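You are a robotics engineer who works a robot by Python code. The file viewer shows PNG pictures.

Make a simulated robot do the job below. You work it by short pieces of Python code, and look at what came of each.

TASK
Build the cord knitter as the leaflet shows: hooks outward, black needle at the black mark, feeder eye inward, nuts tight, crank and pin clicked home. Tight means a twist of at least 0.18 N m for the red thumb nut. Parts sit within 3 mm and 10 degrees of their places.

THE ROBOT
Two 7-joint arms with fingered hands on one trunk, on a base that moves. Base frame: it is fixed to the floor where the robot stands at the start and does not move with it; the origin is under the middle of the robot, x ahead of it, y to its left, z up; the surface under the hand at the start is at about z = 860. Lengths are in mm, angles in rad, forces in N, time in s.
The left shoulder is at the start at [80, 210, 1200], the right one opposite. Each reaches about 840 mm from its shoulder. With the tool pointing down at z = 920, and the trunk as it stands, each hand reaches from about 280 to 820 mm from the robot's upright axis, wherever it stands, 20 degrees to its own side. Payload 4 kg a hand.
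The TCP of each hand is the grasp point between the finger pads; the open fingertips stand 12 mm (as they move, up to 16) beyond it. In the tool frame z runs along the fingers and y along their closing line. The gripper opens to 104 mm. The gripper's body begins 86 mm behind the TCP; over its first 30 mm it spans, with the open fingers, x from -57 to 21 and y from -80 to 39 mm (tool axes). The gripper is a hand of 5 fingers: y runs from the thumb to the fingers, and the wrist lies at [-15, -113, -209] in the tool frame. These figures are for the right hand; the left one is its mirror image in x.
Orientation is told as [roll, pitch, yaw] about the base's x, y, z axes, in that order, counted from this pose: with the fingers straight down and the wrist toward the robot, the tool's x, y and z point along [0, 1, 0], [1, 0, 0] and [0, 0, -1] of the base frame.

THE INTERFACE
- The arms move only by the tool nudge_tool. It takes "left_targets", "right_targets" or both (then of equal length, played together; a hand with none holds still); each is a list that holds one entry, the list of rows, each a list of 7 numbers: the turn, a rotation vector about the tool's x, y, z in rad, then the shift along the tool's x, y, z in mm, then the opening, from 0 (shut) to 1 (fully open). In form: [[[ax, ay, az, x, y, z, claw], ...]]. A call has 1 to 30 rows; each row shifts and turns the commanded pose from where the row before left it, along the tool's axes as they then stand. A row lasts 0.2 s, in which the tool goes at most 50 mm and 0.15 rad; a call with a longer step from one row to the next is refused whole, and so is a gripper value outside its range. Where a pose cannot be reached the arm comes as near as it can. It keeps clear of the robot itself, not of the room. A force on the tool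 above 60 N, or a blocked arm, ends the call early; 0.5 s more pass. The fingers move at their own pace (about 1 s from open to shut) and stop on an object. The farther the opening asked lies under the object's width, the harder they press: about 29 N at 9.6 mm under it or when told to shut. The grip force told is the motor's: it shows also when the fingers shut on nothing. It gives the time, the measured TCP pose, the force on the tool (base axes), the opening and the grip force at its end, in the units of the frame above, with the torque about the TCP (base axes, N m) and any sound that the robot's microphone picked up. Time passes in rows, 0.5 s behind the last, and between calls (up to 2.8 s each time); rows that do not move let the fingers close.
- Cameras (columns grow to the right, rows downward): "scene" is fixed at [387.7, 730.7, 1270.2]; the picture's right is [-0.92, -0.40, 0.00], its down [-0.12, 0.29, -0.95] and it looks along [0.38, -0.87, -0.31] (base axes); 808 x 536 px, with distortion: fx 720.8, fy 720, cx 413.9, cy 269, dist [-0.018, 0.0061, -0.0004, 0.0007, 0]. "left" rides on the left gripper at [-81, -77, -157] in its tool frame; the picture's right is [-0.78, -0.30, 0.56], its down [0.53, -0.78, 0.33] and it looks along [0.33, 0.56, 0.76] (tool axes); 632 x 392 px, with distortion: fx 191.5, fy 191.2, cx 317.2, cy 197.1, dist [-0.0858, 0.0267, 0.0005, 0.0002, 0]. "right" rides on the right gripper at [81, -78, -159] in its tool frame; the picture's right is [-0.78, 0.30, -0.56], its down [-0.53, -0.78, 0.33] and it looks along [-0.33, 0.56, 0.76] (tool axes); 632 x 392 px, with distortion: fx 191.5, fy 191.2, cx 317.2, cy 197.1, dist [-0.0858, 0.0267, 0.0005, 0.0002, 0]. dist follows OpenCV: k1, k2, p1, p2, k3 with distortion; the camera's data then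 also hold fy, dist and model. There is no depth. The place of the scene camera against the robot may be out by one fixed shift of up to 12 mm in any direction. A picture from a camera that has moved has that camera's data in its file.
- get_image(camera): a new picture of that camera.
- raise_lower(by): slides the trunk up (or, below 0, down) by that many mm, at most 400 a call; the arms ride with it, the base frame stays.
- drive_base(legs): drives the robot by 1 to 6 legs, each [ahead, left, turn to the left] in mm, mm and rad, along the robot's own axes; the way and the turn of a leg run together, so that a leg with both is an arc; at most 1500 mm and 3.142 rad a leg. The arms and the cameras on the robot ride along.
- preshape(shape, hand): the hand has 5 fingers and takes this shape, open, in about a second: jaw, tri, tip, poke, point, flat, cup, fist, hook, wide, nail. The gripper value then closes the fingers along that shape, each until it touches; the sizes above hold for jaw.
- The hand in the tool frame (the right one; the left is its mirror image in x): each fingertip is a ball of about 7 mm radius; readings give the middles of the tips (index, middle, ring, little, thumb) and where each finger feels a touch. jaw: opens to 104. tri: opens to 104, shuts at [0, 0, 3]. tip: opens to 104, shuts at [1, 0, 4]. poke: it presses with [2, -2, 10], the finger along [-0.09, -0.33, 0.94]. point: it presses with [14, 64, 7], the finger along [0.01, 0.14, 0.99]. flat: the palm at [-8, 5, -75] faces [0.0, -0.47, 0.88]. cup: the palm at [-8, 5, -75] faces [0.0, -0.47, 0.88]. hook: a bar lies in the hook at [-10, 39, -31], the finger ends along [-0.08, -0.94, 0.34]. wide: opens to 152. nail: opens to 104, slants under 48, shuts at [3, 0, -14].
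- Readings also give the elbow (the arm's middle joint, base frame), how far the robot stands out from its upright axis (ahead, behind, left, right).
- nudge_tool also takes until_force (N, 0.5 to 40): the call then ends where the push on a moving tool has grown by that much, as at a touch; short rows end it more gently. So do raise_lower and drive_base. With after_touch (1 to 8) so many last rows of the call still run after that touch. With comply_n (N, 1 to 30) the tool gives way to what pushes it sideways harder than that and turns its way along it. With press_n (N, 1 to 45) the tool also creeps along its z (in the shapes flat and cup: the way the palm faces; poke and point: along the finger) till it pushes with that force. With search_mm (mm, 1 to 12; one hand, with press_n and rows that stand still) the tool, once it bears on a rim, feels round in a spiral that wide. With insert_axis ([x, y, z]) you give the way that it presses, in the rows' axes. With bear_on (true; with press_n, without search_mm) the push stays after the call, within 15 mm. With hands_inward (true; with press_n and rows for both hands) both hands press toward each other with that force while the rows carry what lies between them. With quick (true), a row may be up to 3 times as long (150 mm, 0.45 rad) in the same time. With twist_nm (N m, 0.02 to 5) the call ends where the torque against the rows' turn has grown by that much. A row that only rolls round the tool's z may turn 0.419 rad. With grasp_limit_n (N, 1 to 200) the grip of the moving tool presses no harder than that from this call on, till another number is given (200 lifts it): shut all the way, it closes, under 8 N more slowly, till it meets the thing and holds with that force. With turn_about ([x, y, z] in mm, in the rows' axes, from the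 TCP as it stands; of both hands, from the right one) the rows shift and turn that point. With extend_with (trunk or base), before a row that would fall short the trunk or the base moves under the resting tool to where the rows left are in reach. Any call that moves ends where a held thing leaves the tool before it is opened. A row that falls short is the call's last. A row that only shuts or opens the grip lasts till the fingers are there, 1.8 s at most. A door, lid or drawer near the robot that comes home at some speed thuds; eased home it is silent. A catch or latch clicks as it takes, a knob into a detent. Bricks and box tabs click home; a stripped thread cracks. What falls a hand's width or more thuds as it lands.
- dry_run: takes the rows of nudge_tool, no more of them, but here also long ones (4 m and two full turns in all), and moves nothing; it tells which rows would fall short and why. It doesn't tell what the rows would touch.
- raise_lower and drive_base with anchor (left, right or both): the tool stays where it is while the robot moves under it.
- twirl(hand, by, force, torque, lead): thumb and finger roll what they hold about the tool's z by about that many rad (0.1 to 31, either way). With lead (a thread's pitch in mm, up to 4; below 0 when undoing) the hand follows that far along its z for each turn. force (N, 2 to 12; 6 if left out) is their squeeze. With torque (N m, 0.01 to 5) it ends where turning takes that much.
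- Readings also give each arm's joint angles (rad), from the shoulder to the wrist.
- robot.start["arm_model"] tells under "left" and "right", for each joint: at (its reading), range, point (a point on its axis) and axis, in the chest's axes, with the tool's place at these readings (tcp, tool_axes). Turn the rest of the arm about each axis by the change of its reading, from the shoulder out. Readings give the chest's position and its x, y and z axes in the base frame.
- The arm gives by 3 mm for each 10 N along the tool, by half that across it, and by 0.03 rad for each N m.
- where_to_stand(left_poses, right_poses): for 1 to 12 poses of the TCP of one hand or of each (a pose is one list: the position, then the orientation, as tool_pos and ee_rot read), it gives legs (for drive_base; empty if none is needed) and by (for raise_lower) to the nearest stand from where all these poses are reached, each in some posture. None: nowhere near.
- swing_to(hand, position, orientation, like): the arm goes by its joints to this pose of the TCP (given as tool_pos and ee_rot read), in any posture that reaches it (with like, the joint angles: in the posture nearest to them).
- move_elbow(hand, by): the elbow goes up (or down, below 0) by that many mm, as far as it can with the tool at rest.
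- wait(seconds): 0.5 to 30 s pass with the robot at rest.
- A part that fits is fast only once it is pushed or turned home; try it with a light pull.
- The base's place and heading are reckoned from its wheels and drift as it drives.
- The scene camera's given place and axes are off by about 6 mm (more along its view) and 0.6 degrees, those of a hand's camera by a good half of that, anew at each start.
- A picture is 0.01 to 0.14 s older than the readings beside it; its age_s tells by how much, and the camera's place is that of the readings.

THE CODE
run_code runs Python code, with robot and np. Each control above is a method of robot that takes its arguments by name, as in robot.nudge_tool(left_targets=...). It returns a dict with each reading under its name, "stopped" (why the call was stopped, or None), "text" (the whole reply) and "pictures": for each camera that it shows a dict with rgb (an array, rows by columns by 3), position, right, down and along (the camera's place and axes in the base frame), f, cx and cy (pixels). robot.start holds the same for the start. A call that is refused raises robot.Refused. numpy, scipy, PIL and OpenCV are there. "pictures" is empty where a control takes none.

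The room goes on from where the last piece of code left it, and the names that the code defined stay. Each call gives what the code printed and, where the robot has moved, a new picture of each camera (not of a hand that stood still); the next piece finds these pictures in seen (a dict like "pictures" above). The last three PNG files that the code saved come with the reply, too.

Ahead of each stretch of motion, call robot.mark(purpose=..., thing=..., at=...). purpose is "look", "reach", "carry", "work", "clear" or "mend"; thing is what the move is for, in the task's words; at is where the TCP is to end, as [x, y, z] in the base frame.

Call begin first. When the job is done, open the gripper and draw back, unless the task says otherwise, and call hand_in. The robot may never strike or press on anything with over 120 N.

Request:
begin()

```text
The code runs in /workdir/runs/start0.
t: 0.0
left_tool_pos: [581.8, 107.4, 1182.5]
left_ee_rot: [0.0, 0.0, -0.001]
left_contact_force: [-0.5, 0.9, -0.8]
left_moment: [0.01, 0.03, -0.04]
left_gripper_width: 104.0
left_grasp_force: 0.0
left_shape: jaw
left_fingertips: [[-5.9, 58.0, 3.3], [11.5, 59.2, 4.0], [28.1, 60.1, 0.4], [43.1, 57.3, -19.0], [-0.5, -58.6, 1.7]]
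left_joint angles: [0.25, 1.517, -0.7, 1.368, 0.707, -1.932, 0.632]
left_elbow: [366.7, 297.8, 1168.1]
right_tool_pos: [503.5, -324.5, 1146.6]
right_ee_rot: [0.0, 0.003, -0.001]
right_contact_force: [-0.5, -0.3, 0.4]
right_moment: [0.02, -0.02, 0.01]
right_gripper_width: 103.5
right_grasp_force: 0.0
right_shape: jaw
right_fingertips: [[4.8, 57.9, 2.8], [-10.9, 59.3, 4.3], [-28.0, 59.7, 0.0], [-42.5, 57.3, -18.1], [-0.3, -59.8, 1.7]]
right_joint angles: [0.796, 1.26, -0.489, 1.691, 0.846, -2.016, 0.243]
right_elbow: [264.0, -415.7, 1093.5]
trunk travel left (down, up): [-575.0, 265.0]
robot x, y, heading: [-3.5, 0.5, -0.001]
stands out: [659.0, 270.0, 369.0, 488.0]
chest position: [3.8, 0.1, 1201.3]
chest axes: [[1.0, 0.0, -0.0031], [0.0, 1.0, 0.0007], [0.0031, -0.0007, 1.0]]
at 0 s; pictures: scene, right, left
```

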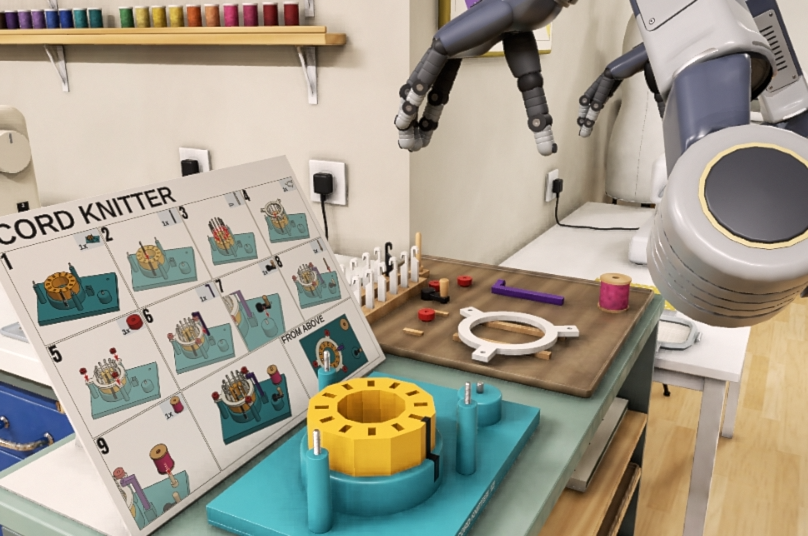

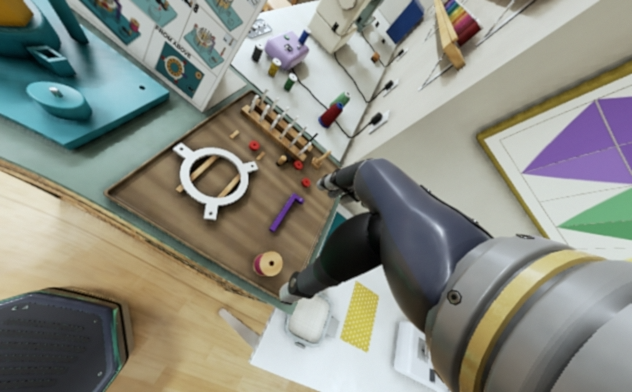

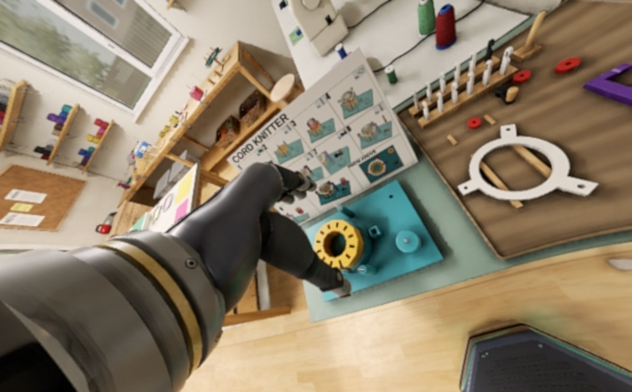

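```python
import numpy as np, cv2, os
from PIL import Image
print(os.getcwd())
S=robot.start
print(S.keys())
for k,v in S['pictures'].items():
    print(k,{a:(b if a!='rgb' else b.shape) for a,b in v.items()})
print(S['arm_model'])
def crop(pic,box,s,name):
    im=Image.fromarray(pic['rgb'] if isinstance(pic,dict) else pic).crop(box)
    im=im.resize((int(im.width*s),int(im.height*s)),Image.LANCZOS); im.save(name); return im
P=S['pictures']
crop(P['scene'],(0,150,400,536),3.5,'a.png')
crop(P['scene'],(330,220,670,410),4.5,'b.png')
crop(P['scene'],(200,330,560,536),4,'c.png')
```

```text
/workdir/runs/start0
dict_keys(['stopped', 'text', 't', 'left_tool_pos', 'left_ee_rot', 'left_contact_force', 'left_moment', 'left_gripper_width', 'left_grasp_force', 'left_shape', 'left_fingertips', 'left_joint angles', 'left_elbow', 'right_tool_pos', 'right_ee_rot', 'right_contact_force', 'right_moment', 'right_gripper_width', 'right_grasp_force', 'right_shape', 'right_fingertips', 'right_joint angles', 'right_elbow', 'trunk travel left (down, up)', 'robot x, y, heading', 'stands out', 'chest position', 'chest axes', 'pictures', 'arm_model'])
scene {'position': array([ 387.7,  730.7, 1270.2]), 'right': array([-0.9183, -0.396 ,  0.    ]), 'down': array([-0.1235,  0.2864, -0.9501]), 'along': array([ 0.3762, -0.8724, -0.3119]), 'f': 720.8, 'cx': 413.9, 'cy': 269.0, 'fy': 720.0, 'dist': array([-0.018 ,  0.0061, -0.0004,  0.0007,  0.    ]), 'model': 'radial', 'age_s': 0.04, 'rgb': (536, 808, 3)}
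right {'position': array([ 425.6, -243.8, 1305.6]), 'right': array([ 0.2968, -0.7766,  0.5557]), 'down': array([-0.7769, -0.5348, -0.3323]), 'along': array([ 0.5553, -0.333 , -0.7621]), 'f': 191.5, 'cx': 317.2, 'cy': 197.1, 'fy': 191.2, 'dist': array([-0.0858,  0.0267,  0.0005,  0.0002,  0.    ]), 'model': 'radial', 'age_s': 0.043, 'rgb': (392, 632, 3)}
left {'position': array([ 505. ,   26.8, 1340.3]), 'right': array([-0.2974, -0.7755, -0.5569]), 'down': array([-0.7778,  0.535 , -0.3298]), 'along': array([ 0.5537,  0.335 , -0.7623]), 'f': 191.5, 'cx': 317.2, 'cy': 197.1, 'fy': 191.2, 'dist': array([-0.0858,  0.0267,  0.0005,  0.0002,  0.    ]), 'model': 'radial', 'age_s': 0.019, 'rgb': (392, 632, 3)}
{'left': {'at': [0.24958, 1.51739, -0.70058, 1.36816, 0.70616, -1.9319, 0.63198], 'range': [[-1.8675, 1.8675], [-1.15192, 2.16421], [-2.56563, 2.56563], [0.03491, 2.56563], [-2.86234, 2.86234], [-2.00713, 2.00713], [-3.00197, 3.00197]], 'point': [[76.1, 210.8, 70.2], [76.3, 210.8, 0.2], [163.4, 233.0, -4.4], [362.7, 297.1, -30.3], [381.7, 236.8, 44.7], [460.7, 124.2, 195.4], [503.1, 124.2, 139.7]], 'axis': [[-0.0031, 0.0007, 1.0], [0.247, -0.969, 0.0014], [-0.9678, -0.2466, 0.0506], [0.1574, -0.7497, -0.6428], [-0.3872, 0.5519, -0.7386], [-0.4697, -0.8074, -0.3571], [-0.6054, 0.0002, 0.7959]], 'slides': [False, False, False, False, False, False, False], 'tcp': [575.1, 109.1, -13.3], 'tool_axes': [[-0.0006, 1.0, -0.0007], [1.0, 0.0006, 0.0045], [0.0045, -0.0007, -1.0]]}, 'right': {'at': [0.79604, 1.261, -0.48799, 1.69192, 0.84718, -2.01568, 0.24278], 'range': [[-1.8675, 1.8675], [-1.15192, 2.16421], [-2.56563, 2.56563], [0.03491, 2.56563], [-2.86234, 2.86234], [-2.00713, 2.00713], [-3.00197, 3.00197]], 'point': [[76.1, -209.2, 70.5], [76.3, -209.2, 0.5], [136.3, -270.5, -26.7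], [266.0, -416.2, -107.1], [293.4, -382.1, -19.3], [382.5, -337.8, 158.8], [424.9, -337.8, 103.1]], 'axis': [[0.0031, -0.0007, -1.0], [-0.7146, -0.6996, -0.0017], [0.6672, -0.6807, -0.3024], [-0.5325, -0.7198, 0.4454], [0.4364, 0.2173, 0.8731], [0.1909, -0.9707, 0.1462], [0.6059, -0.0007, -0.7956]], 'slides': [False, False, False, False, False, False, False], 'tcp': [497.0, -322.9, -49.9], 'tool_axes': [[0.0003, 1.0, -0.0006], [1.0, -0.0003, 0.0051], [0.0051, -0.0006, -1.0]]}}
at 0 s; pictures: a.png, b.png, c.png
```

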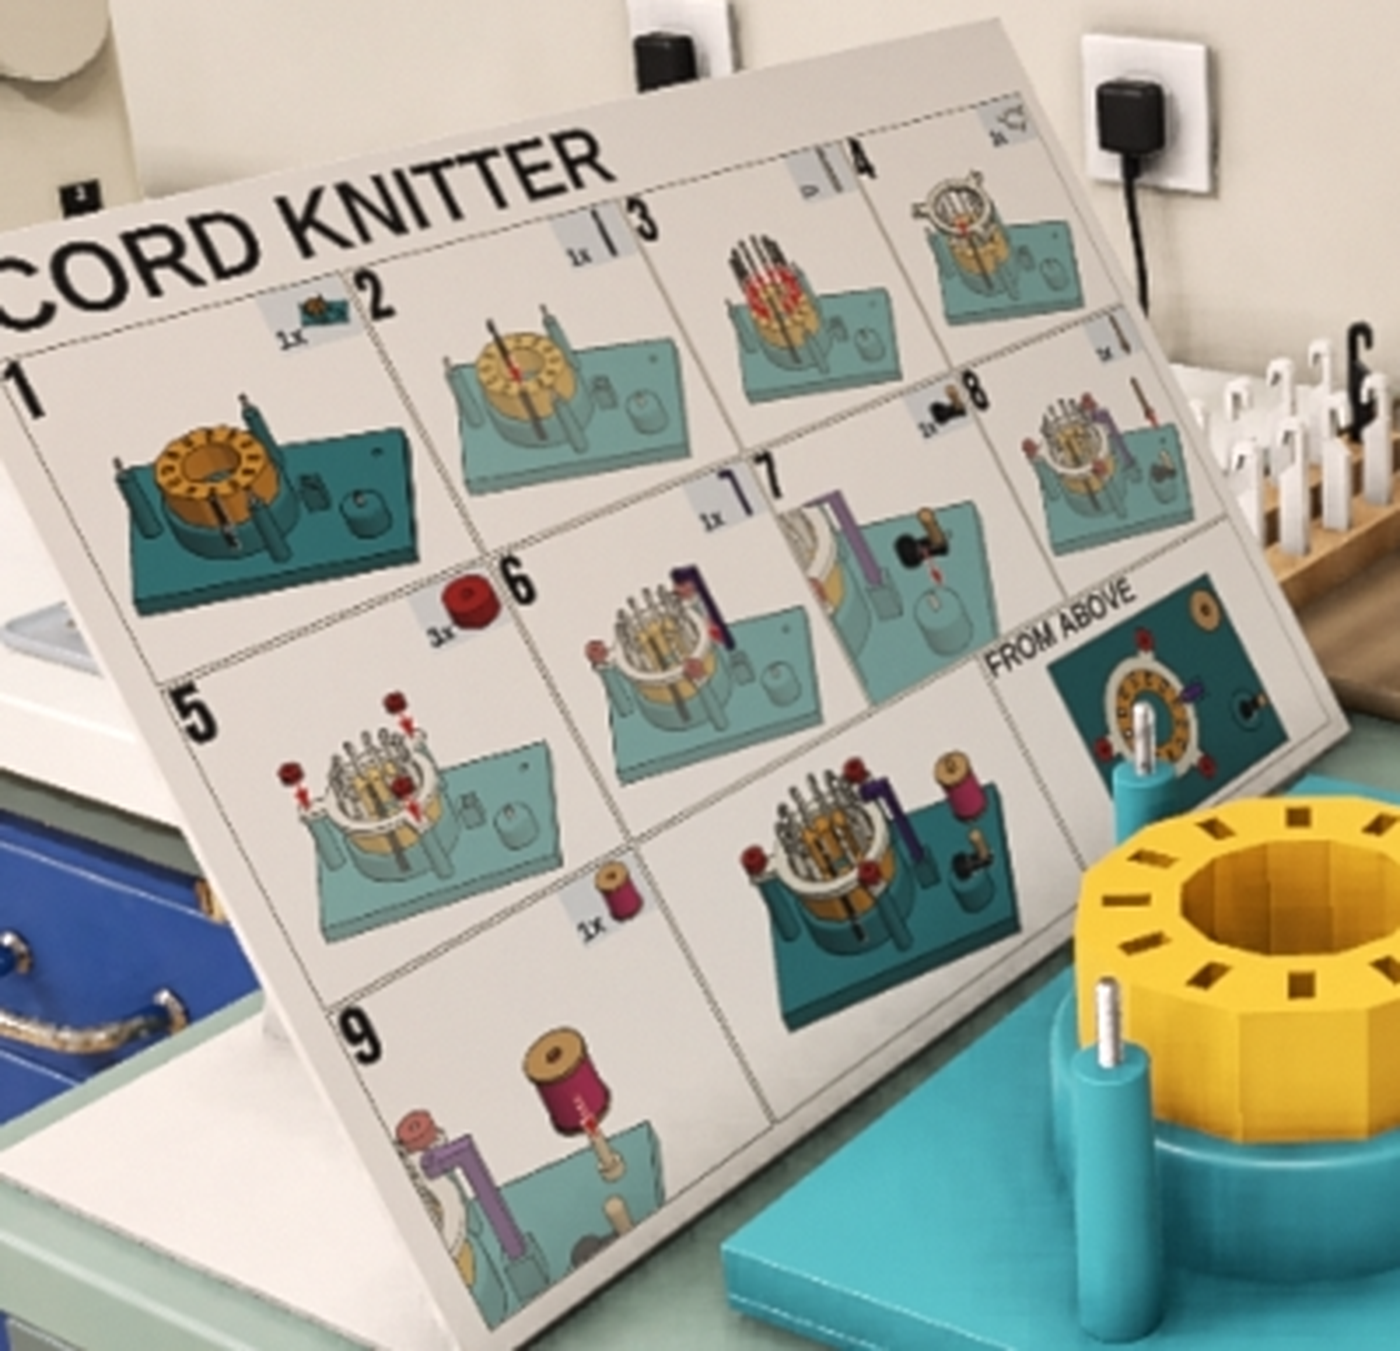

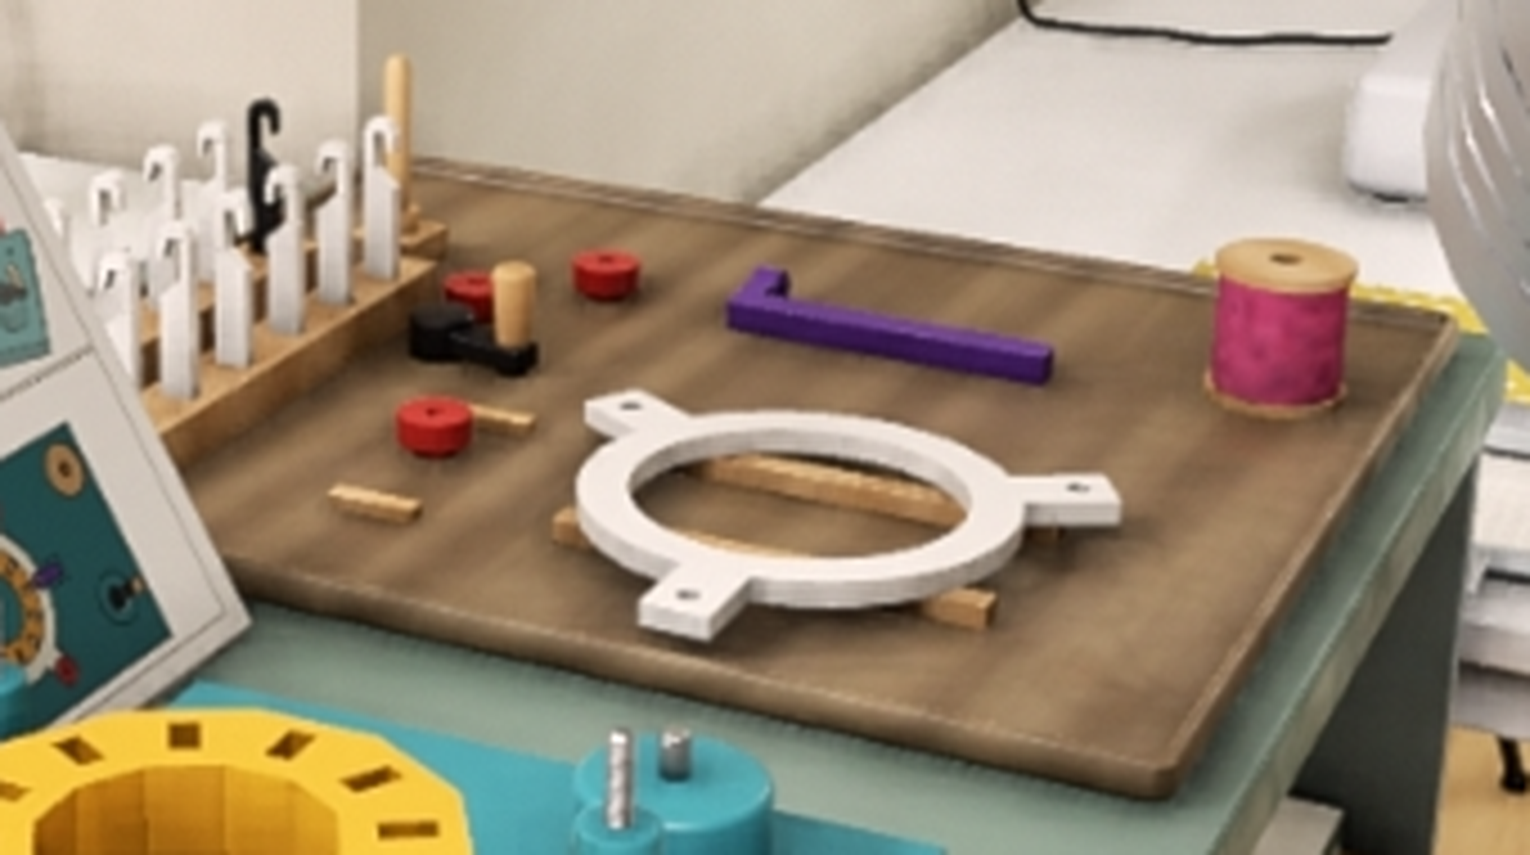

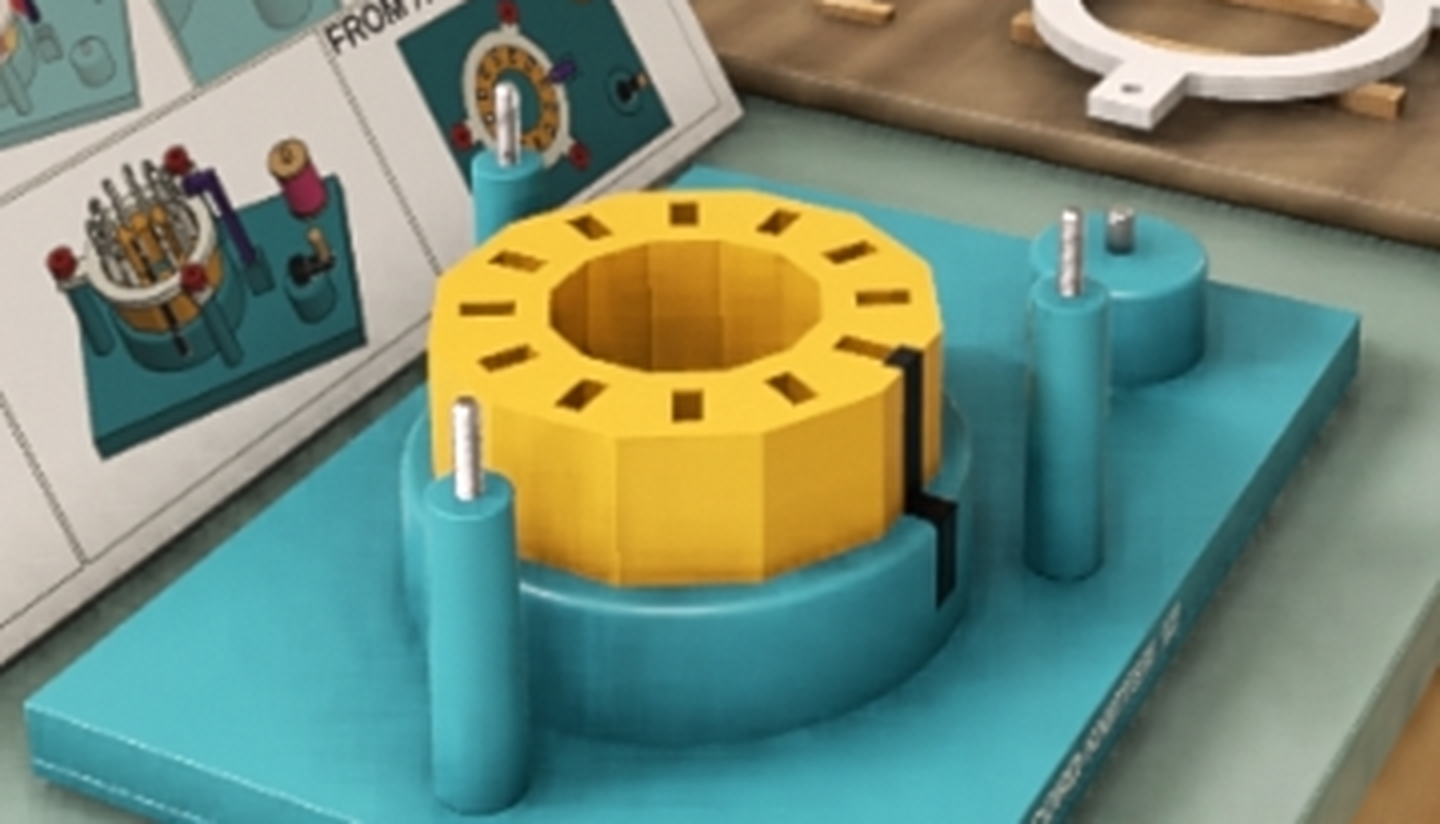

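```python
from scipy.spatial.transform import Rotation as Rot
from scipy.optimize import least_squares
import time
def grab(cam,n=4):
    ps=[robot.get_image(camera=cam) for _ in range(n)]
    ps=[p['pictures'][cam] if 'pictures' in p else p for p in ps]
    q=dict(ps[-1]); q['rgb']=np.mean([p['rgb'].astype(float) for p in ps],0).round().astype(np.uint8); return q
r=robot.get_image(camera='scene'); print(r.keys()); print(r.get('text'))
sc0=grab('scene',6); l0=grab('left',6); r0=grab('right',6)
crop(l0,(300,160,470,320),8,'a.png')
crop(l0,(400,0,632,240),6,'b.png')
crop(r0,(150,70,360,300),6,'c.png')
```

```text
dict_keys(['stopped', 'text', 'taken', 'pictures'])
taken
at 0 s; pictures: a.png, b.png, c.png
```

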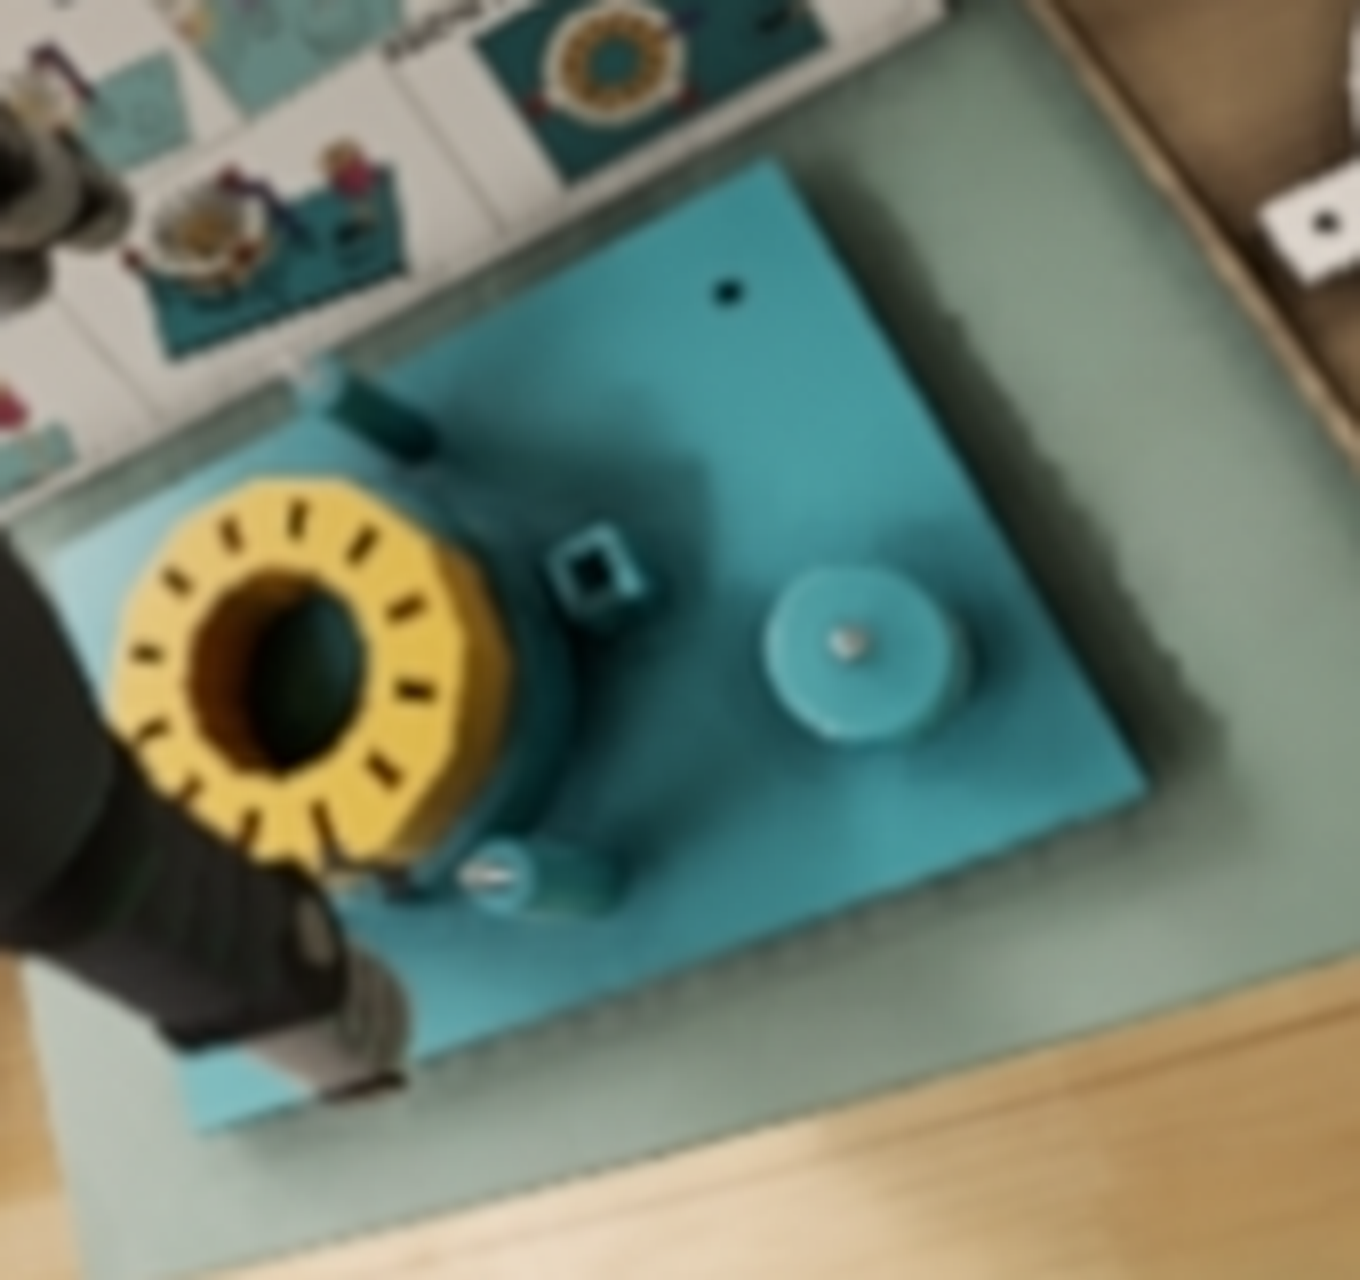

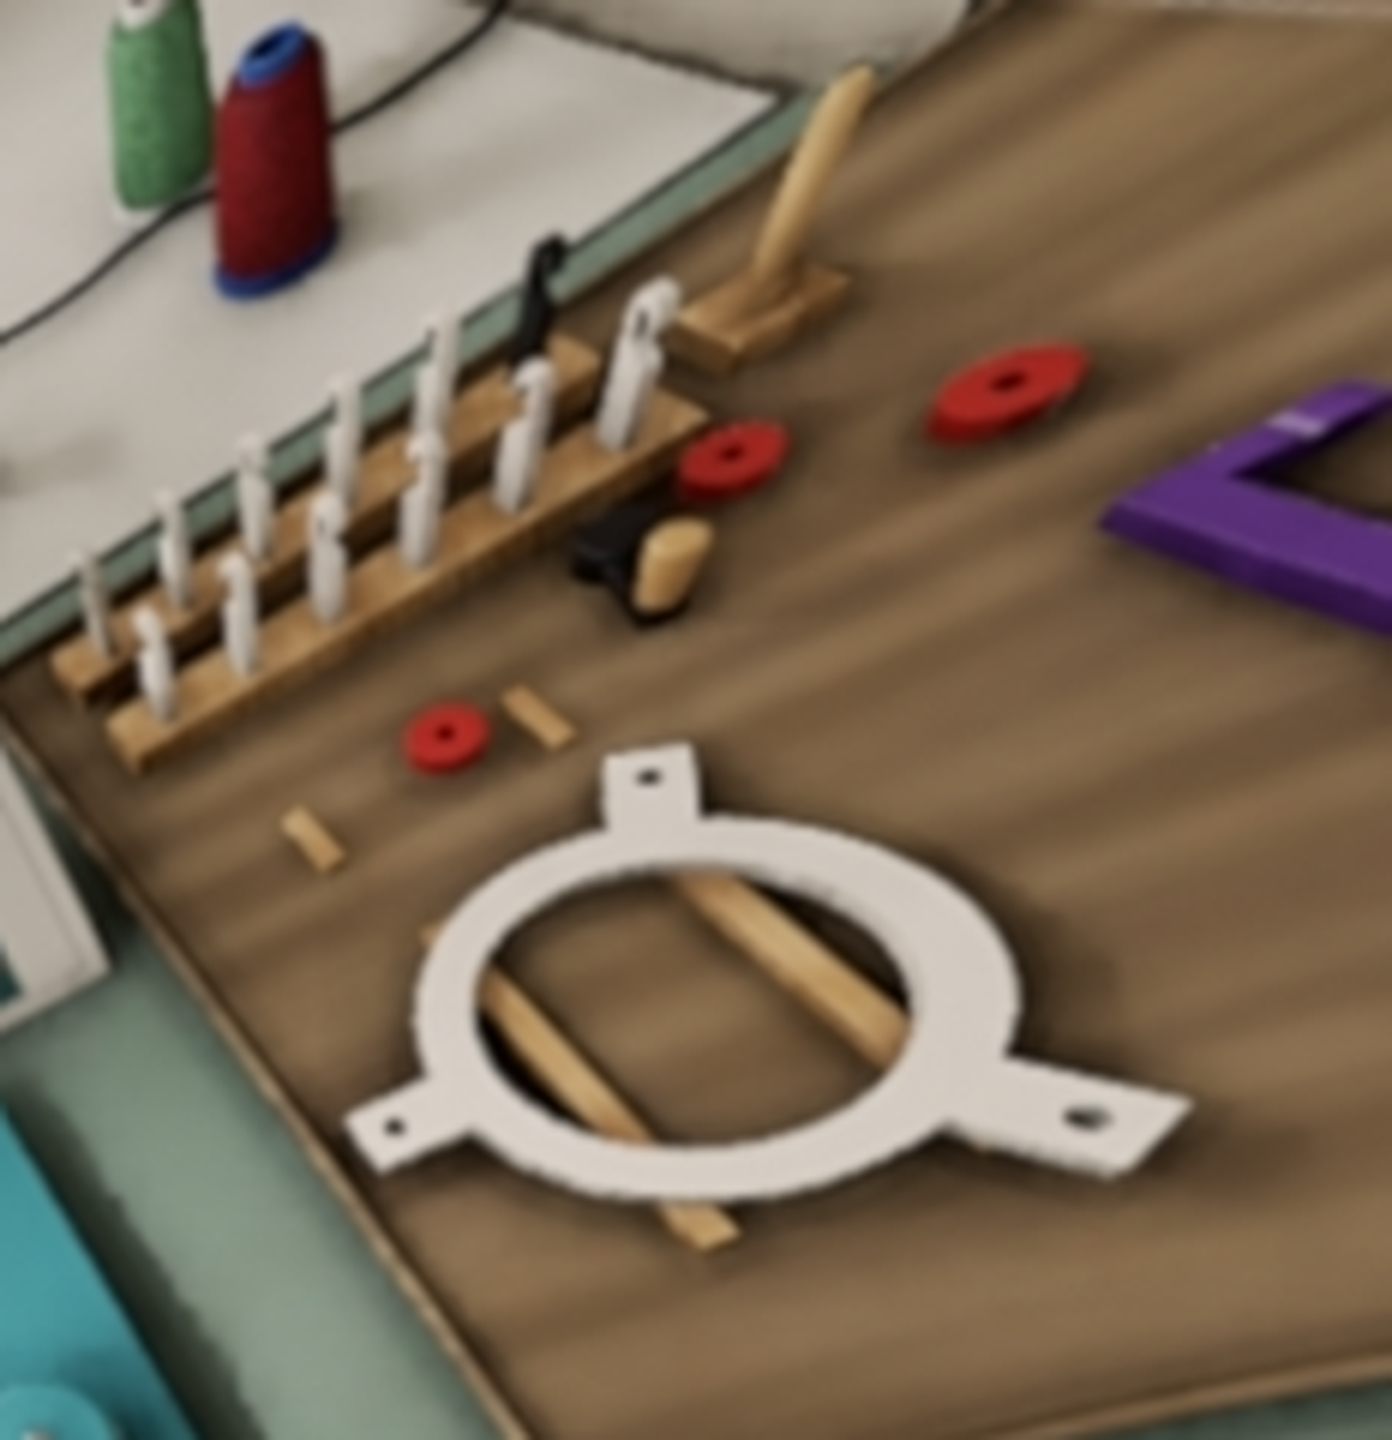

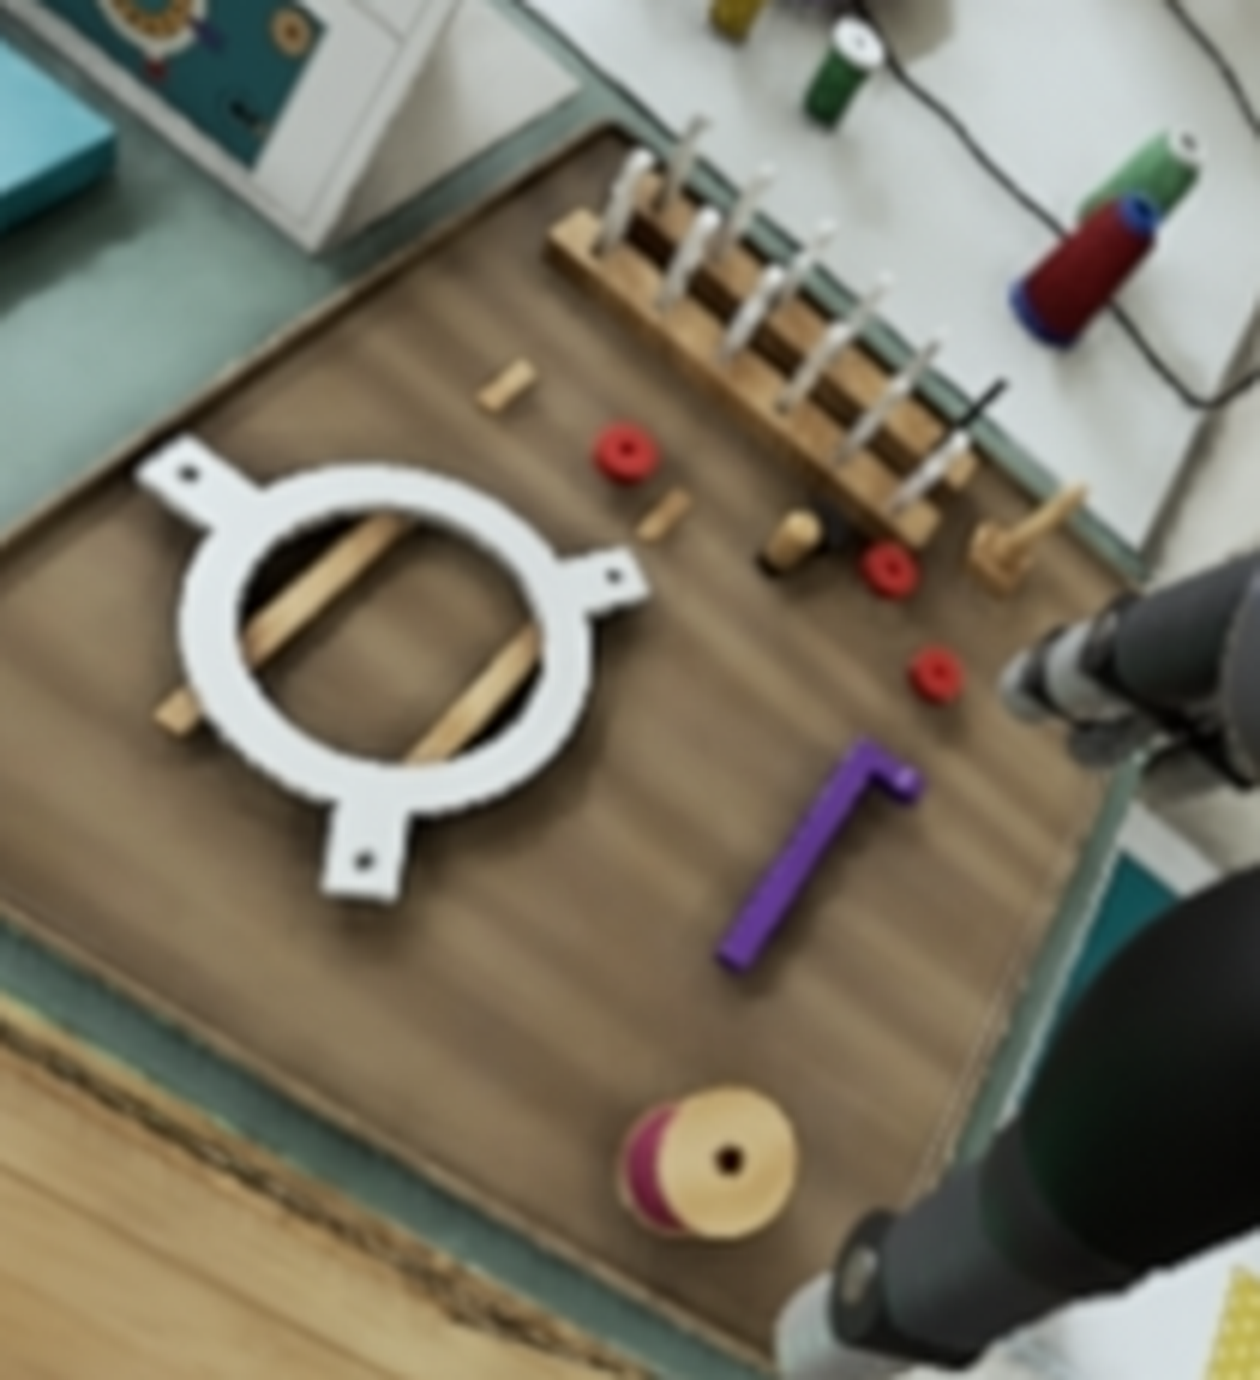

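```python
np.set_printoptions(precision=2,suppress=True,linewidth=160)
def camR(p):
    R=np.array([p['right'],p['down'],p['along']],float)
    U,_,Vt=np.linalg.svd(R); return U@Vt
def Kmat(p): return np.array([[p['f'],0,p['cx']],[0,p.get('fy',p['f']),p['cy']],[0,0,1.]])
def adj(p,d):
    # d: rotvec in camera axes, shift in camera axes
    q=dict(p); R=camR(p); R2=Rot.from_rotvec(d[:3]).as_matrix().T@R
    q['right'],q['down'],q['along']=R2; q['position']=np.array(p['position'])+R.T@np.array(d[3:6]); return q
def proj(p,X):
    X=np.atleast_2d(np.array(X,float)); c=(X-p['position'])@camR(p).T
    x=c[:,0]/c[:,2]; y=c[:,1]/c[:,2]; k1,k2,p1,p2,k3=p['dist']; r2=x*x+y*y
    f=1+k1*r2+k2*r2**2+k3*r2**3
    xd=x*f+2*p1*x*y+p2*(r2+2*x*x); yd=y*f+p1*(r2+2*y*y)+2*p2*x*y
    return np.c_[p['f']*xd+p['cx'],p['fy']*yd+p['cy']]
def ray(p,uv):
    uv=np.array(uv,float).reshape(-1,1,2)
    n=cv2.undistortPointsIter(uv,Kmat(p),np.array(p['dist'],float),None,None,(3,100,1e-9)).reshape(-1,2)
    d=np.c_[n,np.ones(len(n))]@camR(p); return d/np.linalg.norm(d,axis=1)[:,None]
def onz(p,uv,z):
    d=ray(p,uv); t=(z-p['position'][2])/d[:,2]; X=p['position']+d*t[:,None]; return X[0] if len(X)==1 else X
def tri(obs):
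    A=np.zeros((3,3)); b=np.zeros(3)
    for p,uv in obs:
        d=ray(p,uv)[0]; M=np.eye(3)-np.outer(d,d); A+=M; b+=M@p['position']
    X=np.linalg.solve(A,b); return X,[ (proj(p,X)[0]-uv).round(1) for p,uv in obs]
def px(o,s,a): return np.array(o,float)+np.array(a,float)/s-0.5
sb=lambda *a:px((330,220),4.5,a); scc=lambda *a:px((200,330),4,a)
la=lambda *a:px((300,160),8,a); lb=lambda *a:px((400,0),6,a); rc=lambda *a:px((150,70),6,a)
F={'ringA':dict(s=sb(686,595),l=lb(394,1126),r=rc(189,473)),
'ringB':dict(s=sb(1078,487),l=lb(1087,1116),r=rc(364,860)),
'ringC':dict(s=sb(629,405),l=lb(649,776),r=rc(614,576)),
'nut1':dict(s=sb(434,410),l=lb(445,734),r=rc(627,448)),
'nut2':dict(s=sb(475,282),l=lb(731,454),r=rc(893,567)),
'nut3':dict(s=sb(607,261),l=lb(1008,381),r=rc(939,672)),
'spool':dict(s=sb(1285,258),r=rc(729,1160)),
'pintop':dict(s=sb(398,58),l=lb(865,72),r=rc(1080,490)),
'handle':dict(s=sb(514,270),l=lb(685,533),r=rc(800,525)),
'shaft':dict(s=scc(1120,212),l=la(848,641)),
'stud2':dict(s=scc(1071,212),l=la(468,877)),
'c1':dict(s=scc(695,166),l=la(771,158),r=rc(115,130)),
'c2':dict(s=scc(1359,314),l=la(1148,789)),
}
ss=[(860,348),(790,388),(687,405),(582,396),(508,357),(487,308),(517,261),(589,226),(683,212),(779,222),(851,252),(882,297)]
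ll=[(321,820),(250,825),(188,795),(150,735),(146,653),(177,584),(231,536),(297,520),(363,547),(405,608),(414,690),(384,772)]
for i in range(12): F['slot%d'%i]=dict(s=scc(*ss[i]),l=la(*ll[i]))
C=dict(s=sc0,l=l0,r=r0)
for k,v in F.items(): print(k,*tri([(C[c],uv) for c,uv in v.items()]))
```

```text
ringA [643.06 -93.47 875.82] [array([ 2.5, -0.6]), array([-2. ,  1.3]), array([ 2.3, -0.1])]
ringB [ 554.77 -219.45  874.86] [array([ 3., -0.]), array([-2.5,  1.7]), array([ 2.3, -1.5])]
ringC [ 708.98 -233.79  873.19] [array([2.3, 0.1]), array([-2.2,  1. ]), array([ 1.2, -0.3])]
nut1 [ 768.9  -206.38  872.27] [array([ 1.9, -0.1]), array([-1.9,  0.7]), array([0.9, 0.1])]
nut2 [ 806.84 -339.3   869.24] [array([1.8, 0.3]), array([-2.3,  0.6]), array([0.6, 0. ])]
nut3 [ 770.61 -384.58  868.29] [array([1.7, 0.3]), array([-3. ,  1.3]), array([ 0.7, -0.2])]
spool [ 515.18 -373.64  905.98] [array([3.8, 1.1]), array([ 1.2, -2.8])]
pintop [ 859.8  -390.53  938.2 ] [array([2., 0.]), array([-4.5,  2.1]), array([0.6, 0.3])]
handle [ 771.47 -287.93  896.3 ] [array([ 2.1, -0.4]), array([-3.4,  1.7]), array([1.2, 0.2])]
shaft [598.15  62.5  912.67] [array([0.8, 0.3]), array([-0.3, -0.4])]
stud2 [577.32 165.32 965.26] [array([1. , 0.3]), array([-0.3, -0.4])]
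c1 [748.36  13.37 876.31] [array([ 2.3, -0.9]), array([-2. ,  0.9]), array([2.1, 1.1])]
c2 [540.64  20.38 872.94] [array([1.3, 0.2]), array([-0.5, -0.6])]
slot0 [612.04 206.87 943.9 ] [array([1. , 0.4]), array([-0.3, -0.4])]
slot1 [619.71 228.29 943.64] [array([0.7, 0.3]), array([-0.2, -0.3])]
slot2 [636.32 244.32 944.02] [array([1.2, 0.6]), array([-0.3, -0.4])]
slot3 [658.48 250.32 944.1 ] [array([1.4, 0.8]), array([-0.4, -0.4])]
slot4 [681.82 242.4  944.32] [array([0.9, 0.5]), array([-0.3, -0.3])]
slot5 [697.14 224.71 943.94] [array([1.2, 0.8]), array([-0.4, -0.4])]
slot6 [702.03 201.97 943.69] [array([1.4, 0.9]), array([-0.4, -0.5])]
slot7 [694.9  179.71 943.92] [array([1.2, 0.7]), array([-0.4, -0.4])]
slot8 [677.02 164.03 943.87] [array([1.5, 0.8]), array([-0.5, -0.5])]
slot9 [653.88 159.45 944.11] [array([0.9, 0.5]), array([-0.3, -0.3])]
slot10 [631.85 166.54 944.13] [array([0.8, 0.4]), array([-0.3, -0.3])]
slot11 [616.06 184.01 944.18] [array([1.3, 0.5]), array([-0.4, -0.5])]
at 0 s; pictures: none, as the robot has not moved
```

```python
def ortho(p,z,xr,yr,res):
    xs=np.arange(xr[1],xr[0],-res); ys=np.arange(yr[1],yr[0],-res)
    X,Y=np.meshgrid(xs,ys,indexing='ij'); W=np.c_[X.ravel(),Y.ravel(),np.full(X.size,z)]
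    uv=proj(p,W); c=(W-p['position'])@camR(p).T; bad=(c[:,2]<=0)|(np.hypot(c[:,0],c[:,1])>2.6*c[:,2]); uv[bad]=-10
    im=cv2.remap(p['rgb'],uv[:,0].reshape(X.shape).astype('f4'),uv[:,1].reshape(X.shape).astype('f4'),cv2.INTER_CUBIC)
    return im
def grid(im,xr,yr,res,step):
    im=im.copy()
    for x in np.arange(np.ceil(xr[0]/step)*step,xr[1],step):
        r=int(round((xr[1]-x)/res)); cv2.line(im,(0,r),(im.shape[1],r),(255,255,0),1); cv2.putText(im,'%d'%x,(2,r-2),0,0.45,(255,0,0),1)
    for y in np.arange(np.ceil(yr[0]/step)*step,yr[1],step):
        c=int(round((yr[1]-y)/res)); cv2.line(im,(c,0),(c,im.shape[0]),(255,255,0),1); cv2.putText(im,'%d'%y,(c+2,12),0,0.45,(255,0,0),1)
    return im
xr=(350,1000); yr=(-600,500)
a=grid(ortho(l0,860,xr,yr,1),xr,yr,1,100); b=grid(ortho(r0,860,xr,yr,1),xr,yr,1,100)
Image.fromarray(np.vstack([a,b])).save('a.png')
crop(sc0,(335,225,440,325),13,'b.png')
xr=(0,800); yr=(-600,500)
a=grid(ortho(r0,0,xr,yr,1.5),xr,yr,1.5,100); b=grid(ortho(r0,250,xr,yr,1.5),xr,yr,1.5,100)
Image.fromarray(np.hstack([a,b])).save('c.png')
```

```text
at 0 s; pictures: a.png, b.png, c.png
```

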